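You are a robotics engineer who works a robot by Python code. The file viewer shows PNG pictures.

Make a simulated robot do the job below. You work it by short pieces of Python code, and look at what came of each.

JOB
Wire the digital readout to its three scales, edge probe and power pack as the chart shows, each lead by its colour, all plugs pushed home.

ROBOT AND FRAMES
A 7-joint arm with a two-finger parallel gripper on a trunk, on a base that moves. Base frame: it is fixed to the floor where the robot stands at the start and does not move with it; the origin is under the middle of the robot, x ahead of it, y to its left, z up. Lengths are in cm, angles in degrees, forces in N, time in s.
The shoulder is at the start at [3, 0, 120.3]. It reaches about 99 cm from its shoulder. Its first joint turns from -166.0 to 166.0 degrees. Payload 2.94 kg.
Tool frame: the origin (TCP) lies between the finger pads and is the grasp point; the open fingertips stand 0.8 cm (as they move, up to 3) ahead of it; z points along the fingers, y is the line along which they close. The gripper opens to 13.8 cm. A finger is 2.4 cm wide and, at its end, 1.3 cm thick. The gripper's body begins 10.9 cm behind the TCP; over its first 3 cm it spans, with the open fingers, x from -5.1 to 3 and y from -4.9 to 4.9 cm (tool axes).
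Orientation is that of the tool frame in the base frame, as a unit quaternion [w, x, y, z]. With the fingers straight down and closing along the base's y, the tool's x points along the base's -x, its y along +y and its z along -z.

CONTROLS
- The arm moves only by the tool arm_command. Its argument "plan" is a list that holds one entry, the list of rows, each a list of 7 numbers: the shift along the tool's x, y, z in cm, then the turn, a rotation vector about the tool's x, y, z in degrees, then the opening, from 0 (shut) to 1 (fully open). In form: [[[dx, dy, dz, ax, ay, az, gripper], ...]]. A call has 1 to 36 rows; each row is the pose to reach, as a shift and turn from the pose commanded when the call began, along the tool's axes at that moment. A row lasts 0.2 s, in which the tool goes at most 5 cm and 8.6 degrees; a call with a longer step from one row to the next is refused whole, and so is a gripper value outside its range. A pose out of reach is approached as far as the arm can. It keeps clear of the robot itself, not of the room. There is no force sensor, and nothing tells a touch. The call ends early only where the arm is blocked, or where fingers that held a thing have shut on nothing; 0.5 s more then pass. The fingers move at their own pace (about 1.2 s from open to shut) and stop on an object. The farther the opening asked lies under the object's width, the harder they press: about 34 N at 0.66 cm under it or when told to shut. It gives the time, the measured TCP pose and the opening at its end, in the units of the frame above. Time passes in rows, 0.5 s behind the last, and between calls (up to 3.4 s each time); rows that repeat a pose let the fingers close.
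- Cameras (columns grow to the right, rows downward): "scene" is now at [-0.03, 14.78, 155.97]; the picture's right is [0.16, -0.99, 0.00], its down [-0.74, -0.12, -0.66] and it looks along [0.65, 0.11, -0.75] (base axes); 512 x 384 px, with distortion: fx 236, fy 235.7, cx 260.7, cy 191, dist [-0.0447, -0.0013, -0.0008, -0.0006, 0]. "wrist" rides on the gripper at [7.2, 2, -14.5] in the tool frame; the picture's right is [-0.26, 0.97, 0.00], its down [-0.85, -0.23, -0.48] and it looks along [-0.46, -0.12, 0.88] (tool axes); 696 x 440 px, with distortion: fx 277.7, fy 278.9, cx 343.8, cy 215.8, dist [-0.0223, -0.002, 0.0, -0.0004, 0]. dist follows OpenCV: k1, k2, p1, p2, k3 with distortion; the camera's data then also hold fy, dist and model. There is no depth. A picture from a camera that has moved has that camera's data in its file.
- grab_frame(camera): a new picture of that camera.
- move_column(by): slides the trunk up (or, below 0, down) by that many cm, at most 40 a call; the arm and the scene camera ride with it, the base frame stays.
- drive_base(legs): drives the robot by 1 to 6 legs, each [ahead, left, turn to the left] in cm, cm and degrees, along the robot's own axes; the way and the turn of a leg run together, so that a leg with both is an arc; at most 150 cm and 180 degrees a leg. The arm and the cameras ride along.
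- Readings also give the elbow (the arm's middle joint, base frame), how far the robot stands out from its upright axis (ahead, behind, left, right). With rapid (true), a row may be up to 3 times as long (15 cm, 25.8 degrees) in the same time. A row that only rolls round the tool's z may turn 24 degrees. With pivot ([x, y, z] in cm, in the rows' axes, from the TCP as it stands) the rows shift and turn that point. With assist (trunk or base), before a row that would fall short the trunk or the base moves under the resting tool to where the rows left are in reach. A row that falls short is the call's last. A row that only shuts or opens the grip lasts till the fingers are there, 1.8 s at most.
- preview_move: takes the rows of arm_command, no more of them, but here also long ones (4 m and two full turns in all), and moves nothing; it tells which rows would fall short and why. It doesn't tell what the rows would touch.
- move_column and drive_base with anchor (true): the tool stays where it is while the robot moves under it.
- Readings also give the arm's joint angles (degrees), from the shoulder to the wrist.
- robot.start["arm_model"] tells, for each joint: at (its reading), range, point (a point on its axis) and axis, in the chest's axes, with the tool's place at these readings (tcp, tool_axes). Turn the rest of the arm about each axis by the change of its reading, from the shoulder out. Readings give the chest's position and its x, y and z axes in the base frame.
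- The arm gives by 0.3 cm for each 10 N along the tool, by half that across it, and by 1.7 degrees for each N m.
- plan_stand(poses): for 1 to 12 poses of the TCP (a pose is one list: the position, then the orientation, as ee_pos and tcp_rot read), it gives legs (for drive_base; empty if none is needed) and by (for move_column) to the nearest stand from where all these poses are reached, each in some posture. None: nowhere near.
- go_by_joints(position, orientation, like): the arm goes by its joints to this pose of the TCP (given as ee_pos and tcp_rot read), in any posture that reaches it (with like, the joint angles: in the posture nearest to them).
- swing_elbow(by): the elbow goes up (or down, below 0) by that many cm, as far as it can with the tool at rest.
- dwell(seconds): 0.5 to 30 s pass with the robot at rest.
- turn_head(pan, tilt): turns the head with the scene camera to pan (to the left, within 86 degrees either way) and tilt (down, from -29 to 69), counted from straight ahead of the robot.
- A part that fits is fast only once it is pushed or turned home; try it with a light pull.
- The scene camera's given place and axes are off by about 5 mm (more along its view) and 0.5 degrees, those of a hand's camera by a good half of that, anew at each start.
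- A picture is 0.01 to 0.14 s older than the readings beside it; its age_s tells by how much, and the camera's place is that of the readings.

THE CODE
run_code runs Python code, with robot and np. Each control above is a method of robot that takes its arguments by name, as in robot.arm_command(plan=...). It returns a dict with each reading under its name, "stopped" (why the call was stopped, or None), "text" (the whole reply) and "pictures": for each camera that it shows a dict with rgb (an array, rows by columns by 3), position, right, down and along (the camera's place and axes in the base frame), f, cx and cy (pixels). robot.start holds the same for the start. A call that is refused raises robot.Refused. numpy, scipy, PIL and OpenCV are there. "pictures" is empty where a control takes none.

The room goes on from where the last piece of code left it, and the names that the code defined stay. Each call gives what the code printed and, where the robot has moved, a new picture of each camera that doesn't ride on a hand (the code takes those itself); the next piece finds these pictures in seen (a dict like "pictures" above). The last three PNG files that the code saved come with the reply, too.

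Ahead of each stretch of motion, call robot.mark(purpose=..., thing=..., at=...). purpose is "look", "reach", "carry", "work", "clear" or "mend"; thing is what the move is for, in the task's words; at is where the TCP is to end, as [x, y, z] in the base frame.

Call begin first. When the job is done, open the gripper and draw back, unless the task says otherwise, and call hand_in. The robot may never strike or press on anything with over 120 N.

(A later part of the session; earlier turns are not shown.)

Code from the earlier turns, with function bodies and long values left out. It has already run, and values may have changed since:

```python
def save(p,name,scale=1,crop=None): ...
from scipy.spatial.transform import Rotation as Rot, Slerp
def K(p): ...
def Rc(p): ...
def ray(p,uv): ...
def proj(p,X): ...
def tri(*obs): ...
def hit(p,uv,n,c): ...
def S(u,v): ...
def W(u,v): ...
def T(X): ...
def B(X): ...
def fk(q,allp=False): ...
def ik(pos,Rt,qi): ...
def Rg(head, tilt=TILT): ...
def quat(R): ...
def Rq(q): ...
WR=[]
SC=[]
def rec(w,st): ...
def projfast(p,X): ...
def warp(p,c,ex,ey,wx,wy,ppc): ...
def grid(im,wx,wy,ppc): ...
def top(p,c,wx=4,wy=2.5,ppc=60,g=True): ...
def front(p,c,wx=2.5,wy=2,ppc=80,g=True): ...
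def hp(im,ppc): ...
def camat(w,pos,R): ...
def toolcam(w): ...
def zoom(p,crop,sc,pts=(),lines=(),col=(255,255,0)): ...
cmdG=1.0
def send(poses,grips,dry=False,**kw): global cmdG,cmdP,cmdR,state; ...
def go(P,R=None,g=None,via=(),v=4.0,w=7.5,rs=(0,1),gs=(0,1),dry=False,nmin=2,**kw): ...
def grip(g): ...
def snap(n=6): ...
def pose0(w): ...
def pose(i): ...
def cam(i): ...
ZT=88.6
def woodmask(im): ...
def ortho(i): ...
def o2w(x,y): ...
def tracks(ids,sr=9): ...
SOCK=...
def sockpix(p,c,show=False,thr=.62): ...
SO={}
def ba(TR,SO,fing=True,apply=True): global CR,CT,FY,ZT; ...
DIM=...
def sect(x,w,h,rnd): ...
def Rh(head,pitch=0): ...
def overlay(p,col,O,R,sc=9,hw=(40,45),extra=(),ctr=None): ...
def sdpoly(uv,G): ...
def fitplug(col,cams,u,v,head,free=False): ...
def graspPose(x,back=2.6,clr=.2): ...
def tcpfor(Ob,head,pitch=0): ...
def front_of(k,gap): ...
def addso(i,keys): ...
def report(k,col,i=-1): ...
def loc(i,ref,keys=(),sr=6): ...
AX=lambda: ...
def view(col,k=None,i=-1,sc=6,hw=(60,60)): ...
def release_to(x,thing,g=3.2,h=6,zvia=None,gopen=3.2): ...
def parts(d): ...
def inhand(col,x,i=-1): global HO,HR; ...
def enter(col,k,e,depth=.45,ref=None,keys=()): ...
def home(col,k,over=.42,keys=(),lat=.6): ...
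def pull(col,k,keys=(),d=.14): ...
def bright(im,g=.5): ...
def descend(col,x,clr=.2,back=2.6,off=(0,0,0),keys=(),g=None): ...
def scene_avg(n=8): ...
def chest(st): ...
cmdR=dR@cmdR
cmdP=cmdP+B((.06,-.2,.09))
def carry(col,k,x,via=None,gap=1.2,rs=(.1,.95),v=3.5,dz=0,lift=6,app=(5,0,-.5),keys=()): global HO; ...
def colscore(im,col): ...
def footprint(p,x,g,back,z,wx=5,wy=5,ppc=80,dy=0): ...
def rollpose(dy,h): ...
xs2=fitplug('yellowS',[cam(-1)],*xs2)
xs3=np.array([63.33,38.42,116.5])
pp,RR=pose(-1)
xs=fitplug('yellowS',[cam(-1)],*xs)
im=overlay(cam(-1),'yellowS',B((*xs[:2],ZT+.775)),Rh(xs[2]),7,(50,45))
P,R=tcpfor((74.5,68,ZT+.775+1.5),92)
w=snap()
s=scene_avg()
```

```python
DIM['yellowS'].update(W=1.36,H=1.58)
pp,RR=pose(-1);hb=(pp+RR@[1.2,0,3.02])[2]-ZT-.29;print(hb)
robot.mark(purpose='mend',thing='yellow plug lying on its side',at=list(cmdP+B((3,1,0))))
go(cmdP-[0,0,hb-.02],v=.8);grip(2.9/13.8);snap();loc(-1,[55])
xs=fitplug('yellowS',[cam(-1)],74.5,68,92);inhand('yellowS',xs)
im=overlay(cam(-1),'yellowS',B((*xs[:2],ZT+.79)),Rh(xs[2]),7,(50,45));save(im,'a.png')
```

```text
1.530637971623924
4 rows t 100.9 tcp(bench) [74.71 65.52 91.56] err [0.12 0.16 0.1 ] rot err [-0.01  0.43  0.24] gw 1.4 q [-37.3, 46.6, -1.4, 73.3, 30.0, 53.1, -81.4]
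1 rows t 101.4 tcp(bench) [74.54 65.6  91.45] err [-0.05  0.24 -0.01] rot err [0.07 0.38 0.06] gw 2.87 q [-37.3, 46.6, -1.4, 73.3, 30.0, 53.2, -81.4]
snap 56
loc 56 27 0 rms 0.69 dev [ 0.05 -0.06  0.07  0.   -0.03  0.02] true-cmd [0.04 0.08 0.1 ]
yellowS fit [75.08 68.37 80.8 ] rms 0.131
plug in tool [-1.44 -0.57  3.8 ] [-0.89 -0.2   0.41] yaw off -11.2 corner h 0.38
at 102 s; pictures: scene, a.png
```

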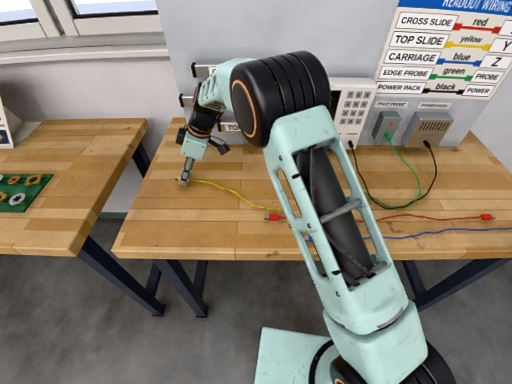

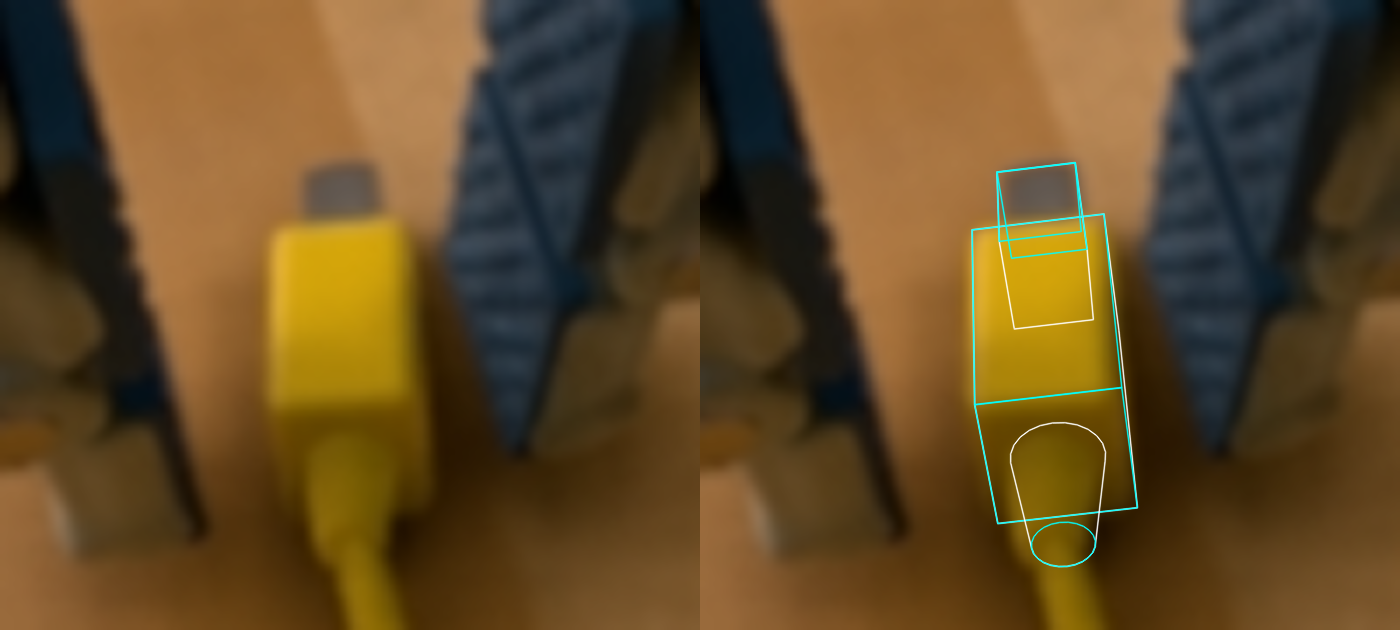

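```python
xs[2]=79.5
def rp(dy,h): P,R=graspPose(xs,1.7,h);return P+dy*Rh(xs[2])[:,1]-B((.02,.08,.1)),R
d0=-(1.44-.7)
p1=rp(d0+.7,.7);p2=rp(d0+.3,.95)
ps=[(p1[0]*.6+cmdP*.4,Rot.from_matrix([cmdR,p1[1]]).mean().as_matrix()),p2,rp(d0-.1,.97),rp(d0-.45,1.1),rp(d0-.8,1.27),rp(d0-1.1,1.41),rp(d0-1.35,1.5)]
send(ps,[cmdG]*len(ps));snap();loc(-1,[56])
pp,RR=pose(-1);print((pp+RR@[1.2,0,3.02])[2]-ZT)
save(bright(overlay(cam(-1),'yellowS',B((*xs[:2],ZT+.79)),Rh(xs[2]),8,(45,45),ctr=cmdP+cmdR@[0,.6,4]),.7),'a.png')
```

```text
7 rows t 103.4 tcp(bench) [76.87 66.22 92.71] err [0.1  0.17 0.14] rot err [0.02 0.56 0.13] gw 2.87 q [-41.1, 46.1, -6.6, 72.6, 32.3, 50.1, -69.9]
snap 57
loc 57 19 0 rms 0.64 dev [-0.05 -0.08 -0.05  0.01  0.    0.  ] true-cmd [0.06 0.03 0.07]
1.4721559159673632
at 104 s; pictures: scene, a.png
```

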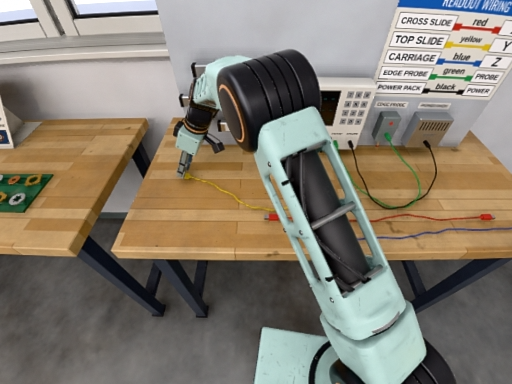

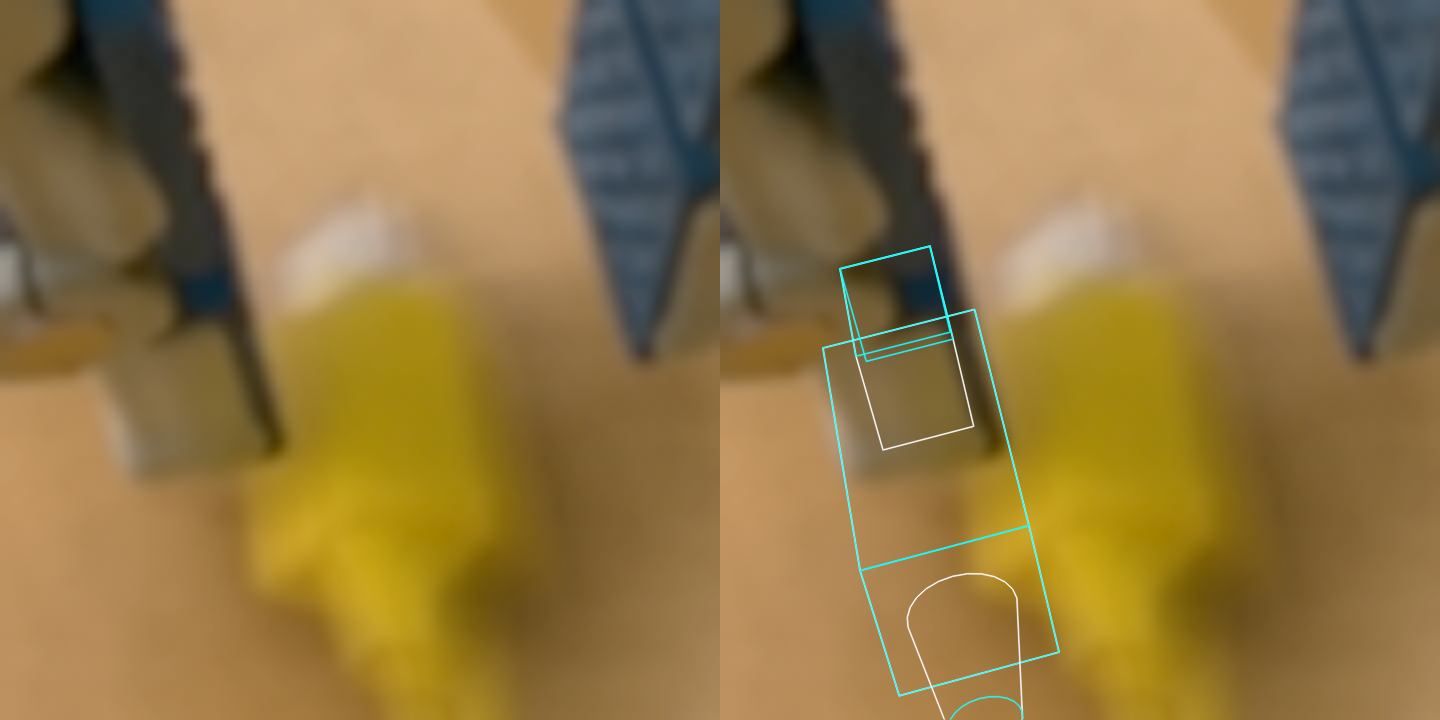

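```python
for c in('red','yellow','blue'): DIM[c].update(H=1.36,W=1.58)
snap();loc(-1,[56]);xy=fitplug('yellow',[cam(-1)],77,68,79)
save(bright(overlay(cam(-1),'yellow',B((*xy[:2],ZT+.68)),Rh(xy[2]),8,(45,45)),.7),'a.png')
```

```text
snap 58
loc 58 20 0 rms 0.6 dev [-0.08 -0.07 -0.05  0.   -0.01  0.  ] true-cmd [0.04 0.03 0.08]
yellow fit [76.92 68.05 76.41] rms 0.137
at 104 s; pictures: a.png
```

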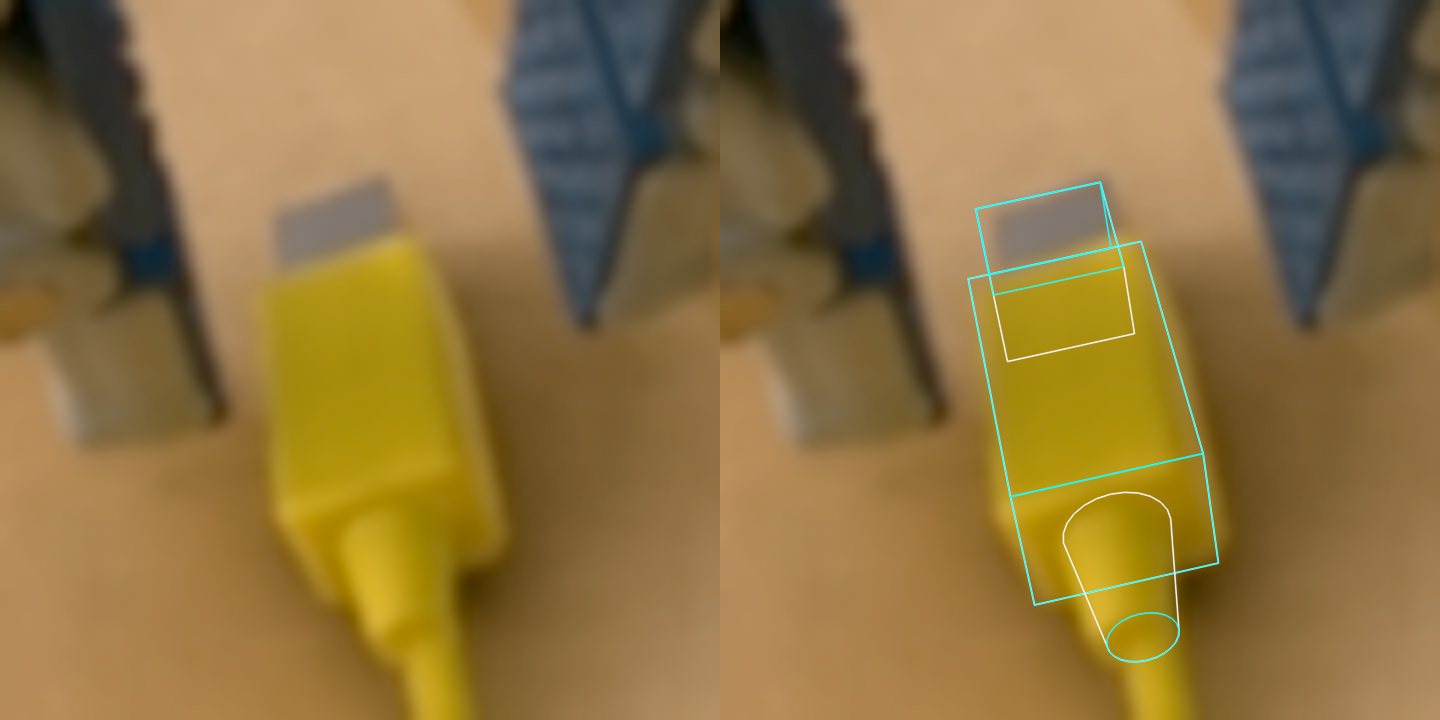

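```python
snap();loc(-1,[56]);xy=fitplug('yellow',[cam(-1)],*xy)
print(np.abs(WR[-1]['rgb'].astype(int)-WR[-2]['rgb'])[140:220,300:400].max())
save(bright(np.vstack([overlay(cam(-1),'yellow',B((*xy[:2],ZT+.68)),Rh(xy[2]),8,(45,40)),overlay(cam(-1),'yellow',B((xy[0]+.15,xy[1]-.2,ZT+.83)),Rh(xy[2]-3)@Rot.from_euler('x',-14,degrees=True).as_matrix(),8,(45,40))]),.7),'a.png')
s=scene_avg();save(s,'c.png',10,(160,140,290,230))
```

```text
snap 59
loc 59 18 0 rms 0.54 dev [-0.07 -0.06 -0.05  0.   -0.    0.02] true-cmd [0.05 0.04 0.08]
yellow fit [76.93 68.06 76.4 ] rms 0.141
5
at 104 s; pictures: a.png, c.png
```

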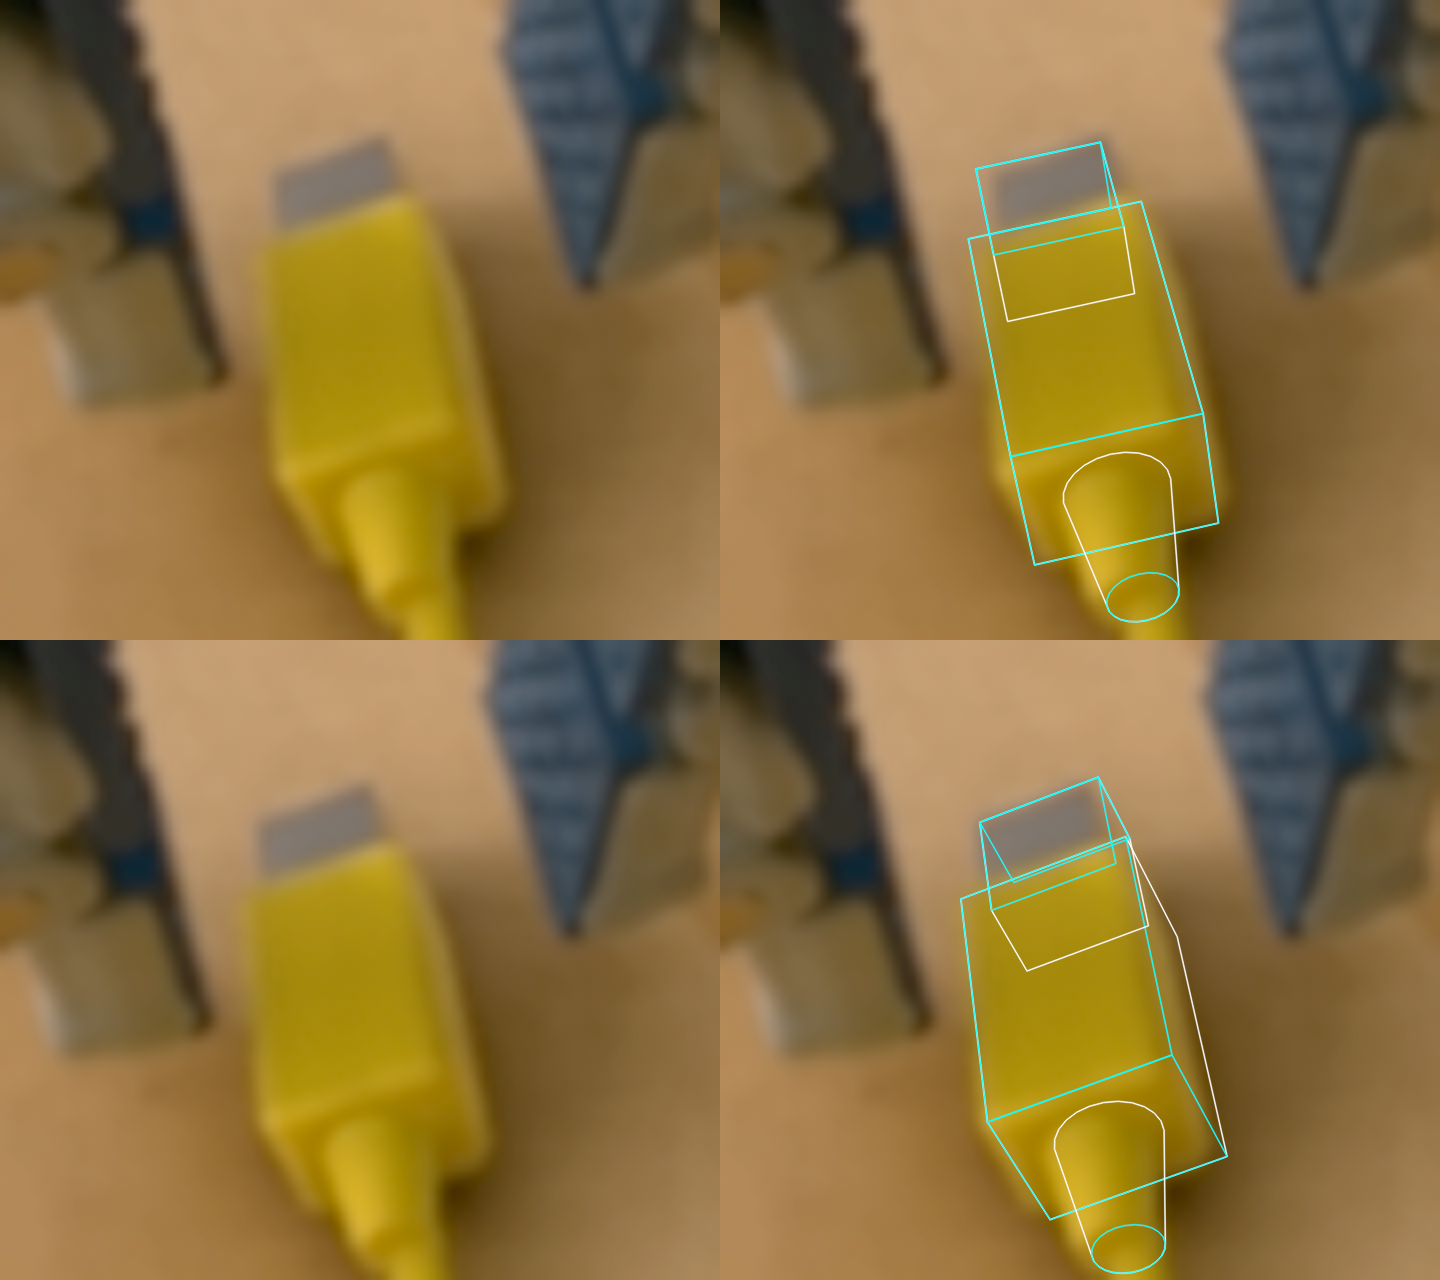

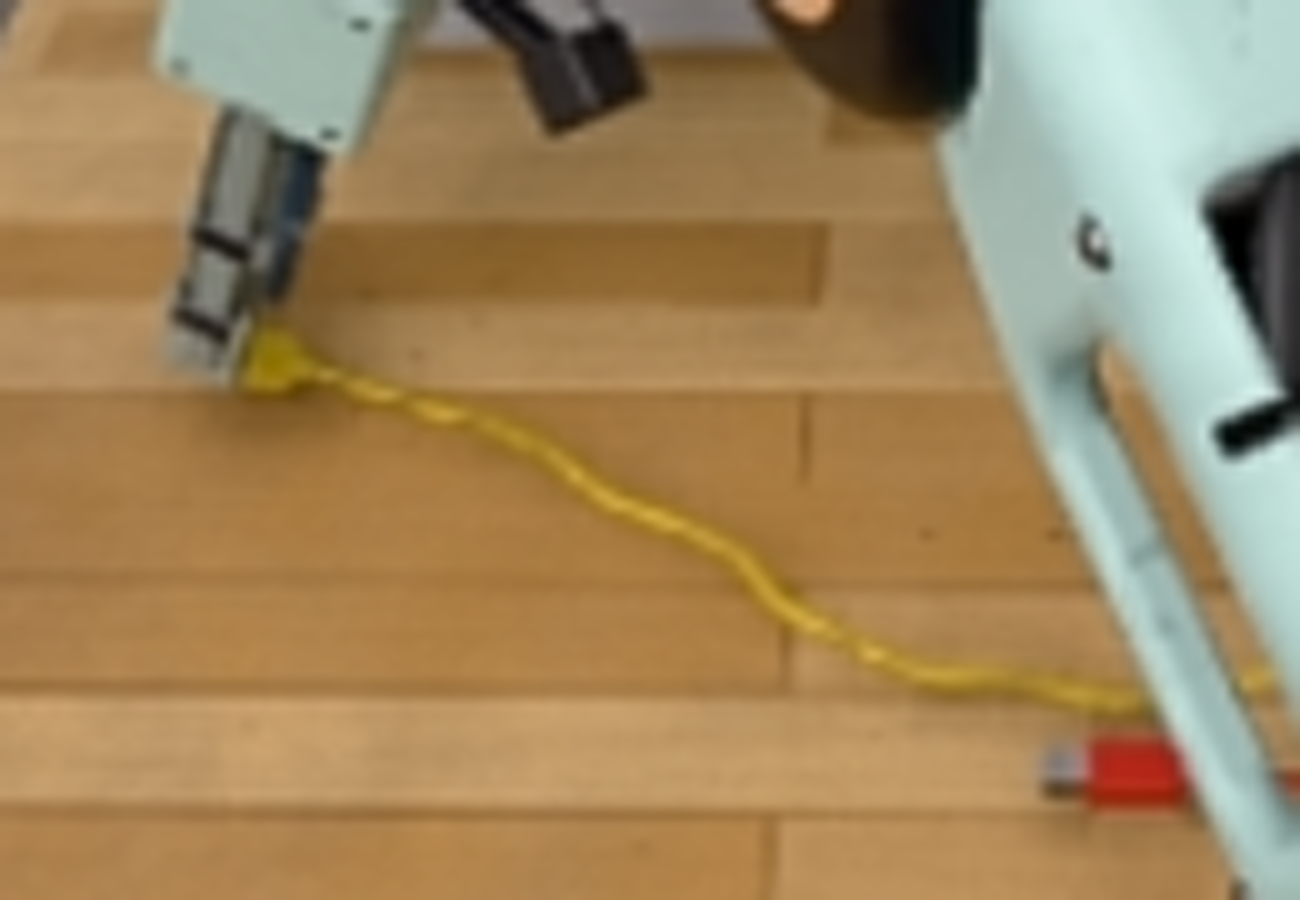

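```python
xy=np.array([77.05,67.85,74.]);P,R=graspPose(xy,2.65,.12);robot.mark(purpose='reach',thing='yellow lead',at=list(P))
go(P-B((.04,.06,0)),R,v=.8);snap();loc(-1,[56,59]);xy=fitplug('yellow',[cam(-1)],*xy);inhand('yellow',xy)
save(bright(overlay(cam(-1),'yellow',B((*xy[:2],ZT+.68)),Rh(xy[2]),8,(45,45)),.7),'a.png')
SOCK['top']=np.array([90.,44.8,93.6]);addso(31,['top']);addso(32,['top']);addso(44,['top']);addso(48,['top','X'])
SOCK['carr']=np.array([90.,60.,103.4]);addso(50,['carr']);addso(1,['carr']);addso(31,['carr'])
SOCK['cross']=np.array([90.,52.4,112.6]);addso(1,['cross'])
print([k for k in SO if k[0] in('top','carr','cross')])
save(np.vstack([np.hstack([front(p,SOCK[k],2.5,2,50) for p in ps]) for k,ps in [('top',(cam(31),cam(32),cam(44),SC[2],SC[40])),('carr',(cam(1),cam(31),cam(50),SC[2],SC[40])),('cross',(cam(0),cam(1),SC[0],SC[2],SC[40]))]]),'b.png')
```

```text
4 rows t 105.2 tcp(bench) [76.16 65.18 91.3 ] err [-0.06  0.12  0.01] rot err [0.24 0.16 0.07] gw 2.87 q [-41.9, 44.0, -7.2, 79.0, 33.8, 43.9, -67.3]
snap 60
loc 60 25 0 rms 0.62 dev [ 0.08 -0.01  0.01 -0.01  0.01 -0.02] true-cmd [0.05 0.09 0.05]
yellow fit [77.18 67.85 73.19] rms 0.116
plug in tool [-1.41 -0.13  3.69] [-0.9  -0.01  0.43] yaw off -0.7 corner h 0.17
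top [90.   44.96 93.56] size 1.2666666666666666 0.9
top [90.   44.99 93.57] size 1.3 0.9
top [90.   45.04 93.57] size 1.3 0.9
top [90.   45.03 93.55] size 1.3 0.8666666666666667
X [87.94 31.42 94.14] size 1.3666666666666667 0.9666666666666667
carr [ 90.    59.79 103.1 ] size 1.3 0.9
carr [ 90.    59.88 103.26] size 1.4333333333333333 1.0333333333333334
carr none
cross [ 90.    52.44 112.68] size 1.3 0.9333333333333333
[('top', 32), ('top', 31), ('top', 44), ('top', 48), ('carr', 50), ('carr', 1), ('cross', 1)]
at 105 s; pictures: scene, a.png, b.png
```

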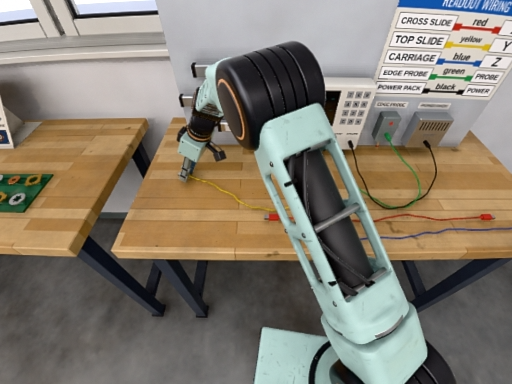

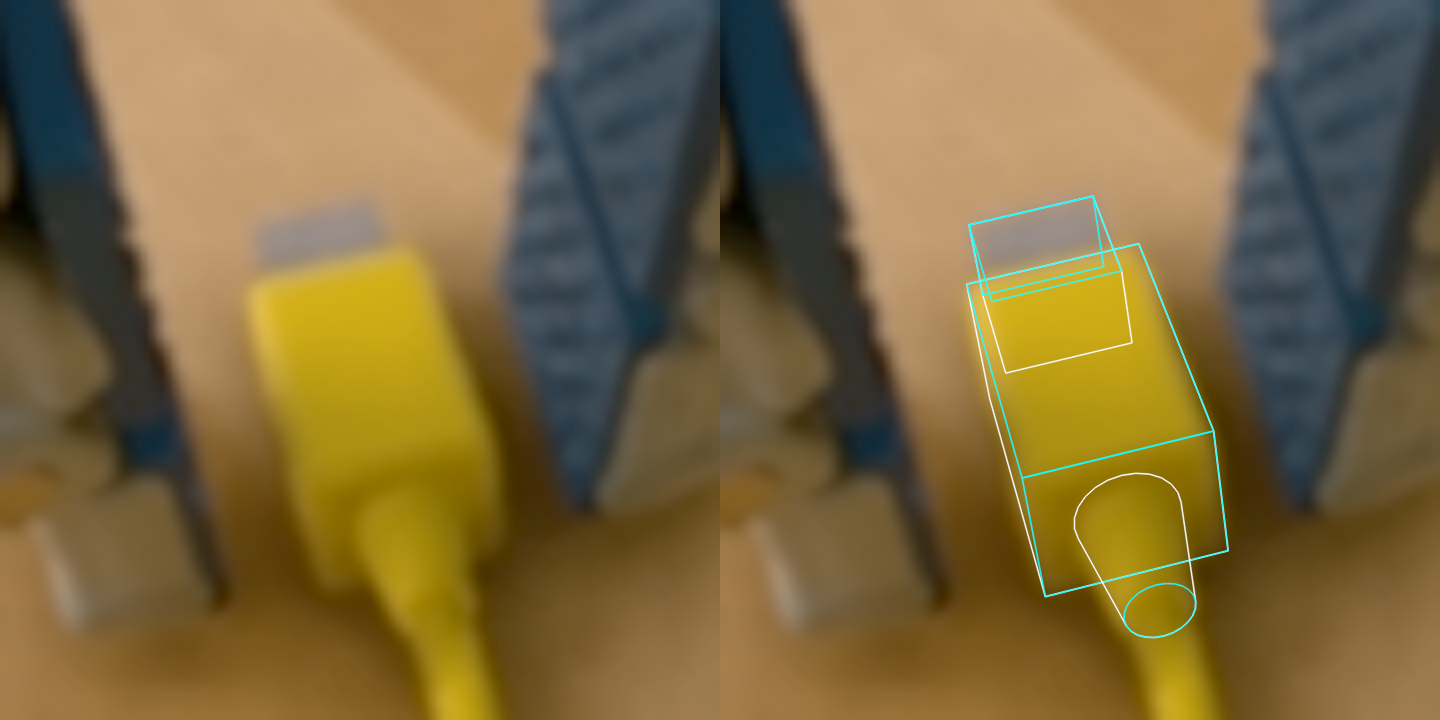

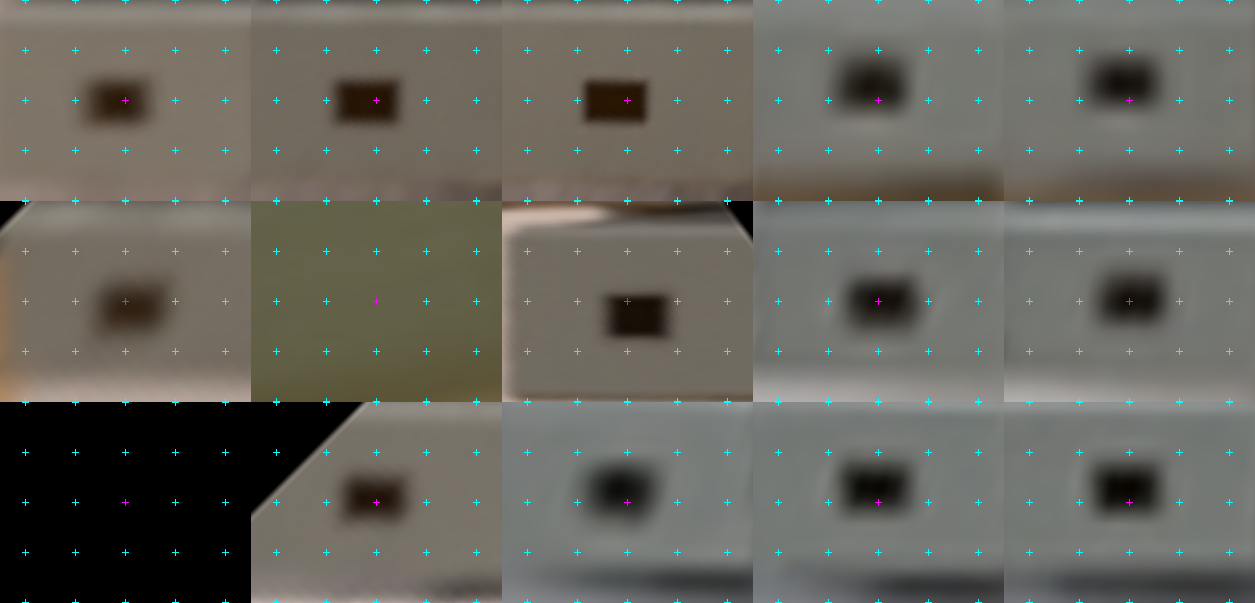

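```python
for k in('top','carr'):
    X,r=tri(*[(cam(i),uv) for (a,i),uv in SO.items() if a==k]);print(k,T(X),r);SOCK[k]=T(X)
i0=carry('yellow','top',xy,via=[(80,55,97.5)],rs=(.15,.9),lift=5,app=(3.5,-1,-.5),v=3);loc(-1,[3,32,44,50],['X']);e=report('top','yellow')
save(bright(np.vstack([view('yellow',None,i0,8,(45,35)),view('yellow','top',-1,8,(45,45))]),.7),'a.png');save(WR[-1]['rgb'][::-1,::-1],'b.png',2)
```

```text
top [90.11 45.12 93.49] [array([0.2, 0. ]), array([ 0., -0.]), array([-0.2, -0.1]), array([-0.1,  0.2])]
carr [ 90.16  60.07 103.07] [array([ 0.1, -0. ]), array([-0.,  0.])]
1 rows t 106.0 tcp(bench) [76.17 65.18 91.29] err [-0.05  0.12 -0.  ] rot err [0.24 0.16 0.07] gw 1.6 q [-41.9, 44.1, -7.2, 78.9, 33.7, 43.9, -67.3]
snap 61
loc 61 31 0 rms 0.46 dev [ 0.06 -0.05 -0.02 -0.   -0.    0.01] true-cmd [0.04 0.06 0.01]
plug in tool [-1.46 -0.13  3.67] [-0.9  -0.01  0.43] yaw off -0.8 corner h 0.13
16 rows t 109.7 tcp(bench) [84.76 45.03 96.1 ] err [-0.07 -0.03 -0.05] rot err [-0.17  0.09  0.13] gw 1.6 q [-56.9, 41.8, -42.1, 86.0, 29.5, 38.8, 0.5]
snap 62
loc 62 48 1 rms 0.59 dev [-0.07  0.14  0.04 -0.01  0.03 -0.05] true-cmd [-0.08  0.14  0.03]
tip-socket [-1.29  0.02  0.01] body gap 2.49 yaw,pitchdown,roll [-0.11  0.27 -0.16]
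at 110 s; pictures: scene, a.png, b.png
```

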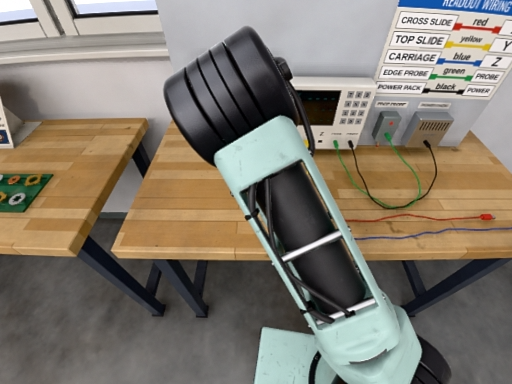

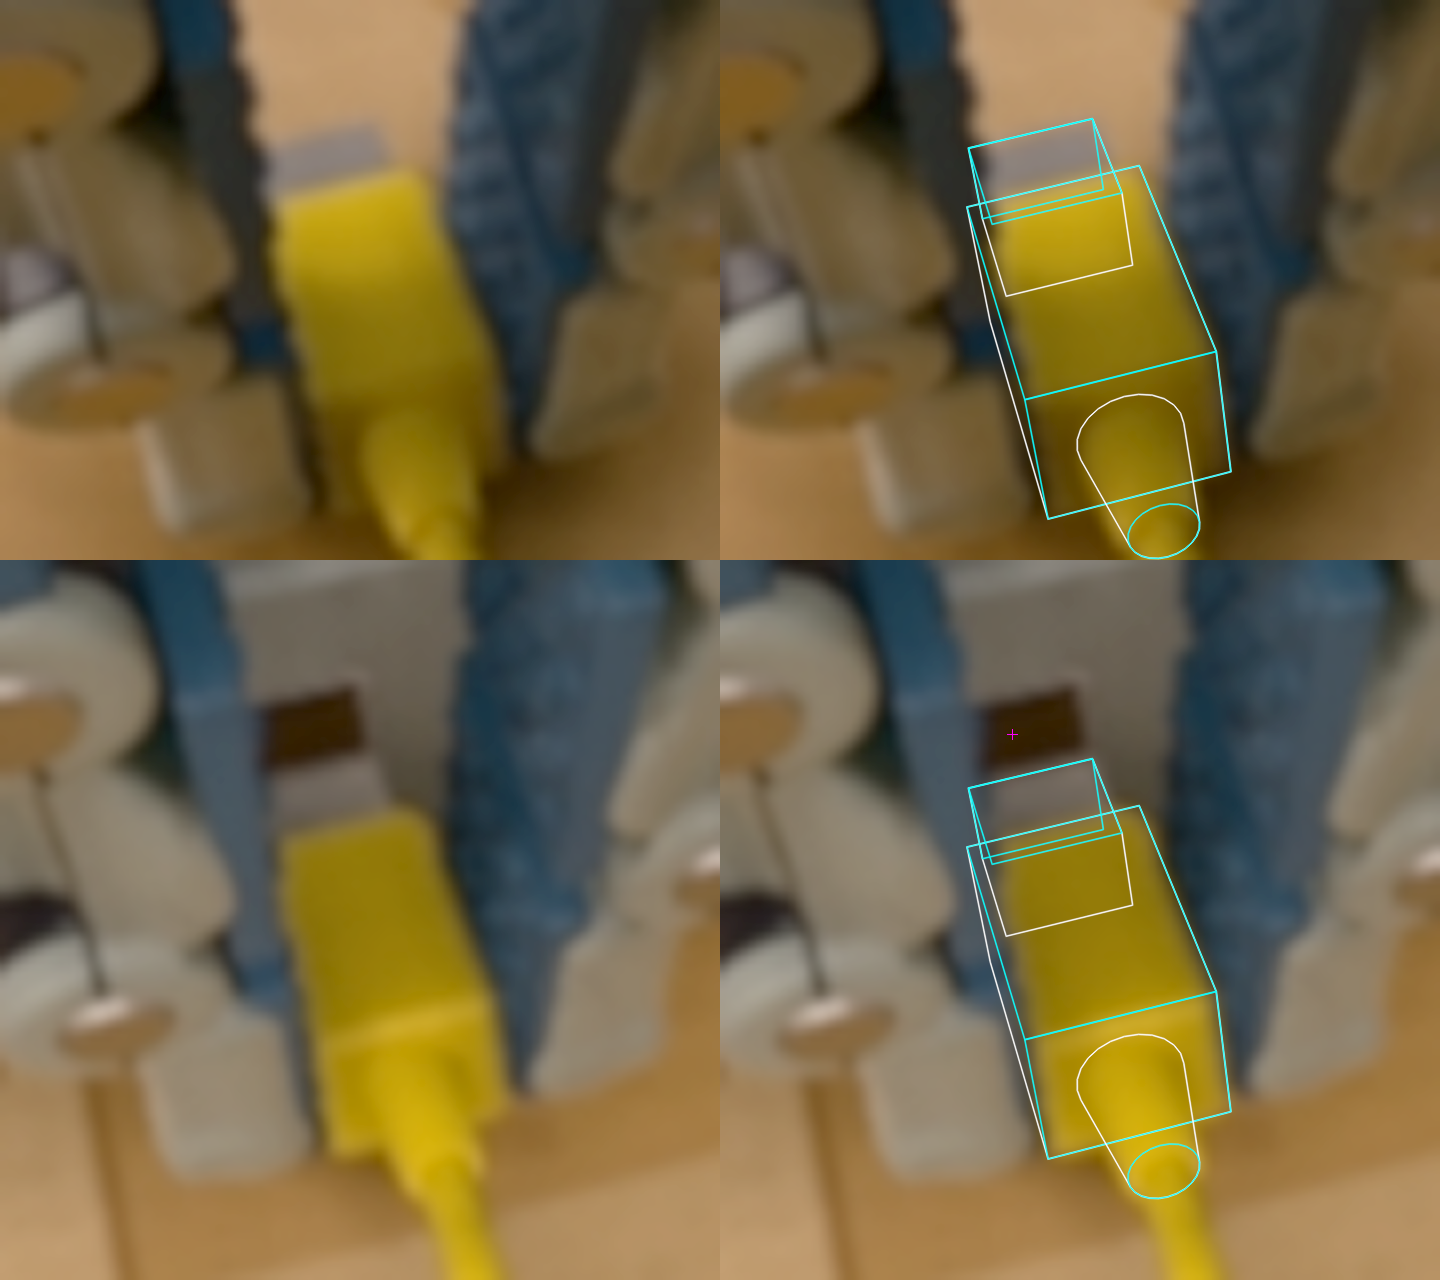

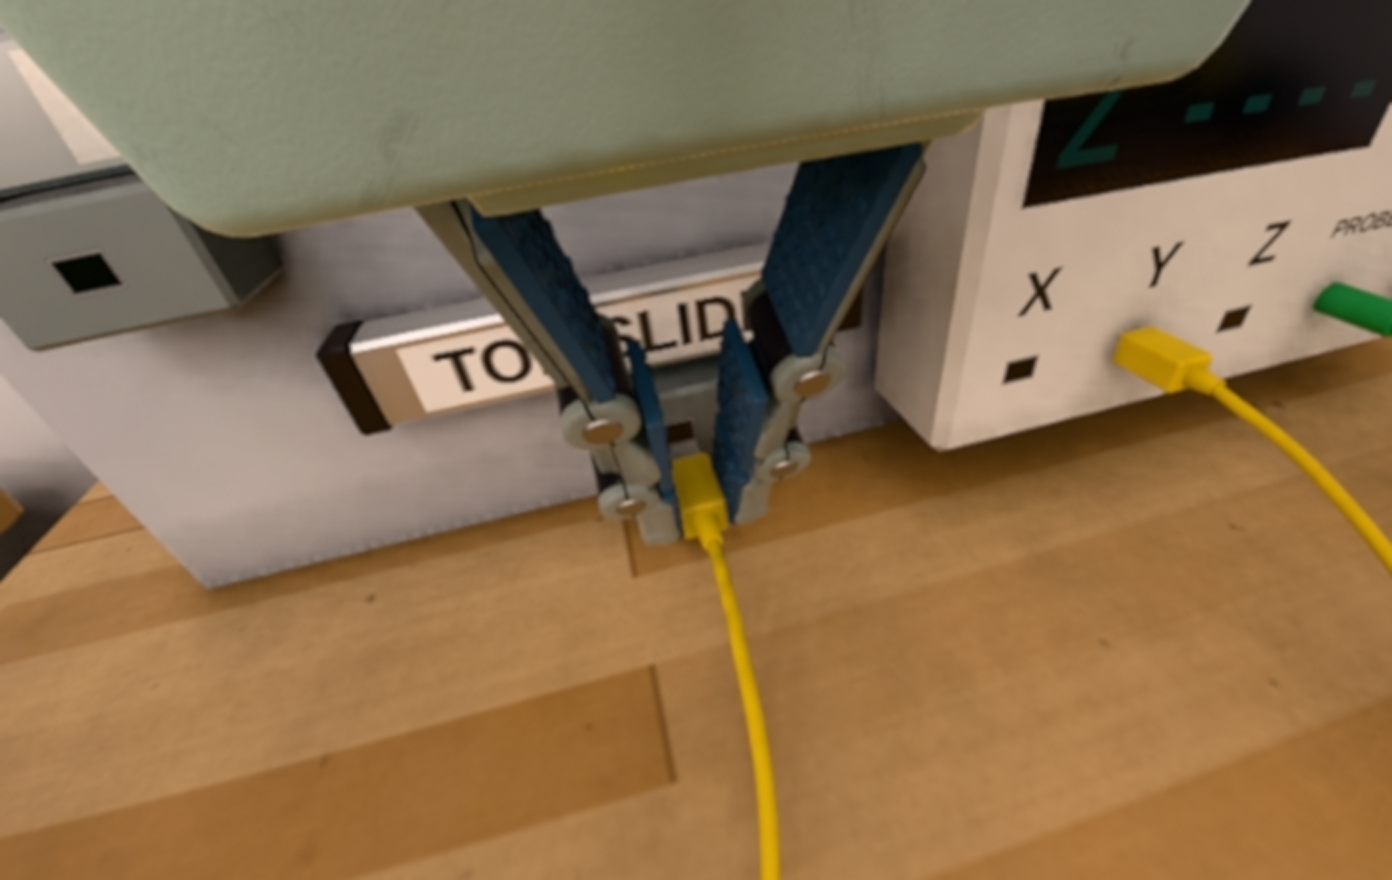

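```python
HO=np.array([-1.43,0,3.68]);snap();loc(-1,[3,32,44,50],['X','Z','carr']);addso(-1,['X','Z','carr']);iT=len(WR)-1;e=report('top','yellow')
KS=['X','Z','carr']
e=enter('yellow','top',e,depth=.5,keys=KS)
im=view('yellow','top',-1,8,(45,35))
if e[0]>.25:
    home('yellow','top',over=.8,keys=KS,lat=.6)
save(bright(np.vstack([im,view('yellow','top',-1,8,(45,35))]),.7),'a.png')
```

```text
snap 63
loc 63 49 3 rms 0.6 dev [-0.04  0.12 -0.   -0.04  0.05 -0.08] true-cmd [-0.06  0.12 -0.01]
X [87.94 31.4  94.14] size 1.3666666666666667 0.9666666666666667
Z [87.85 21.   94.14] size 1.4 1.0
carr [ 90.16  60.08 103.07] size 1.2666666666666666 0.9
tip-socket [-1.29 -0.   -0.09] body gap 2.49 yaw,pitchdown,roll [-0.14  0.29 -0.19]
6 rows t 111.0 tcp(bench) [86.45 45.08 96.26] err [-0.17  0.04  0.02] rot err [-0.17  0.45 -0.23] gw 1.6 q [-54.6, 44.1, -41.5, 81.3, 29.6, 41.3, 0.9]
snap 64
loc 64 55 2 rms 0.54 dev [-0.15  0.09 -0.01 -0.02  0.03  0.04] true-cmd [-0.29  0.06  0.02]
tip-socket [ 0.25 -0.07  0.01] body gap 0.95 yaw,pitchdown,roll [-0.24  0.49 -0.31]
tip-socket [ 0.25 -0.07  0.01] body gap 0.95 yaw,pitchdown,roll [-0.24  0.49 -0.31]
7 rows t 112.5 tcp(bench) [87.14 45.06 96.28] err [-0.92 -0.01  0.05] rot err [-0.37  1.41 -0.06] gw 1.6 q [-52.8, 45.8, -40.9, 77.7, 29.6, 43.9, 1.1]
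snap 65
loc 65 61 2 rms 0.48 dev [-0.02  0.06 -0.01  0.08 -0.02 -0.07] true-cmd [-0.91  0.04  0.05]
tip-socket [ 1.04 -0.06 -0.03] body gap 0.16 yaw,pitchdown,roll [-0.16  1.39 -0.43]
at 113 s; pictures: scene, a.png
```

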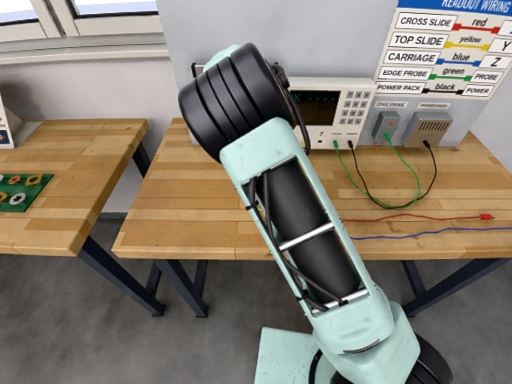

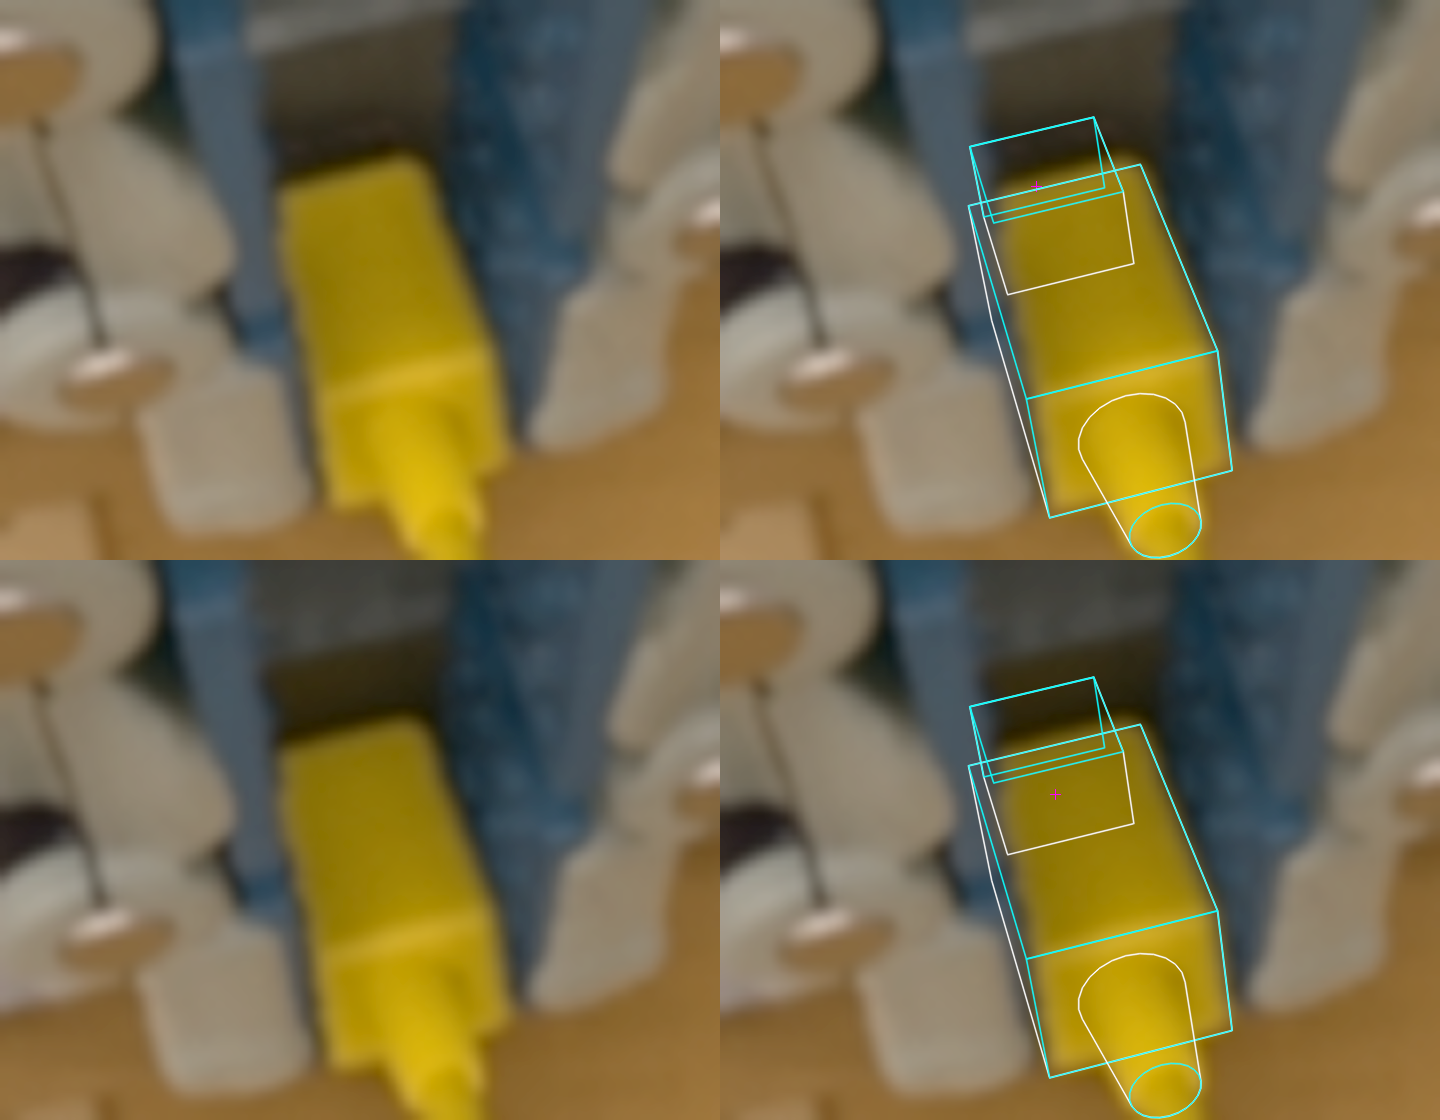

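```python
HO=np.array([-1.5,0,3.7]);e=pull('yellow','top',KS,d=.14)
if e[0]>1.05:
    xr=np.array([59.85,39.1,89.5])
    w=release_to(xr,'red lead',g=2.5,gopen=3.0);loc(-2,[66],KS);loc(-1,[3,31,32,33],['X'])
    xr=fitplug('red',[cam(-1)],*xr)
    save(bright(np.vstack([overlay(cam(iT),'yellow',B(SOCK['Y']),Rh(FY),10,(36,22)),overlay(cam(-2),'yellow',B(SOCK['top']),Rh(FY),8,(45,32)),overlay(cam(-1),'yellow',B(SOCK['top']),Rh(FY),10,(36,22))]),.8),'a.png');save(w['rgb'][::-1,::-1],'b.png',2)
    save(footprint(cam(-1),xr,2.5,2.65,.25),'c.png')
```

```text
5 rows t 113.7 tcp(bench) [87.15 45.09 96.25] err [0.13 0.01 0.02] rot err [-0.32  0.35 -0.15] gw 1.6 q [-53.7, 44.7, -41.0, 79.9, 29.5, 41.6, 0.9]
snap 66
loc 66 64 2 rms 0.37 dev [-0.07  0.03 -0.02 -0.01  0.03  0.06] true-cmd [0.08 0.01 0.  ]
tip-socket [ 1.1  -0.07  0.01] body gap 0.1 yaw,pitchdown,roll [-0.12  0.36 -0.29]
1 rows t 114.3 tcp(bench) [87.1  45.15 96.35] err [0.08 0.07 0.12] rot err [-0.22  0.23 -0.13] gw 3.01 q [-53.9, 44.6, -41.1, 80.0, 29.4, 41.5, 1.1]
snap 67
17 rows t 118.1 tcp(bench) [59.8  36.33 97.65] err [-0.03  0.02  0.28] rot err [0.25 0.18 0.35] gw 2.49 q [-33.4, 12.3, -29.0, 121.2, 38.2, 56.6, -117.7]
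snap 68
loc 67 59 2 rms 0.38 dev [-0.16  0.14  0.03 -0.    0.03  0.02] true-cmd [-0.05  0.2   0.14]
loc 68 30 0 rms 0.48 dev [-0.14 -0.02 -0.01  0.    0.   -0.  ] true-cmd [-0.03  0.02  0.27]
red fit [59.83 39.17 89.24] rms 0.078
at 118 s; pictures: scene, a.png, b.png, c.png
```

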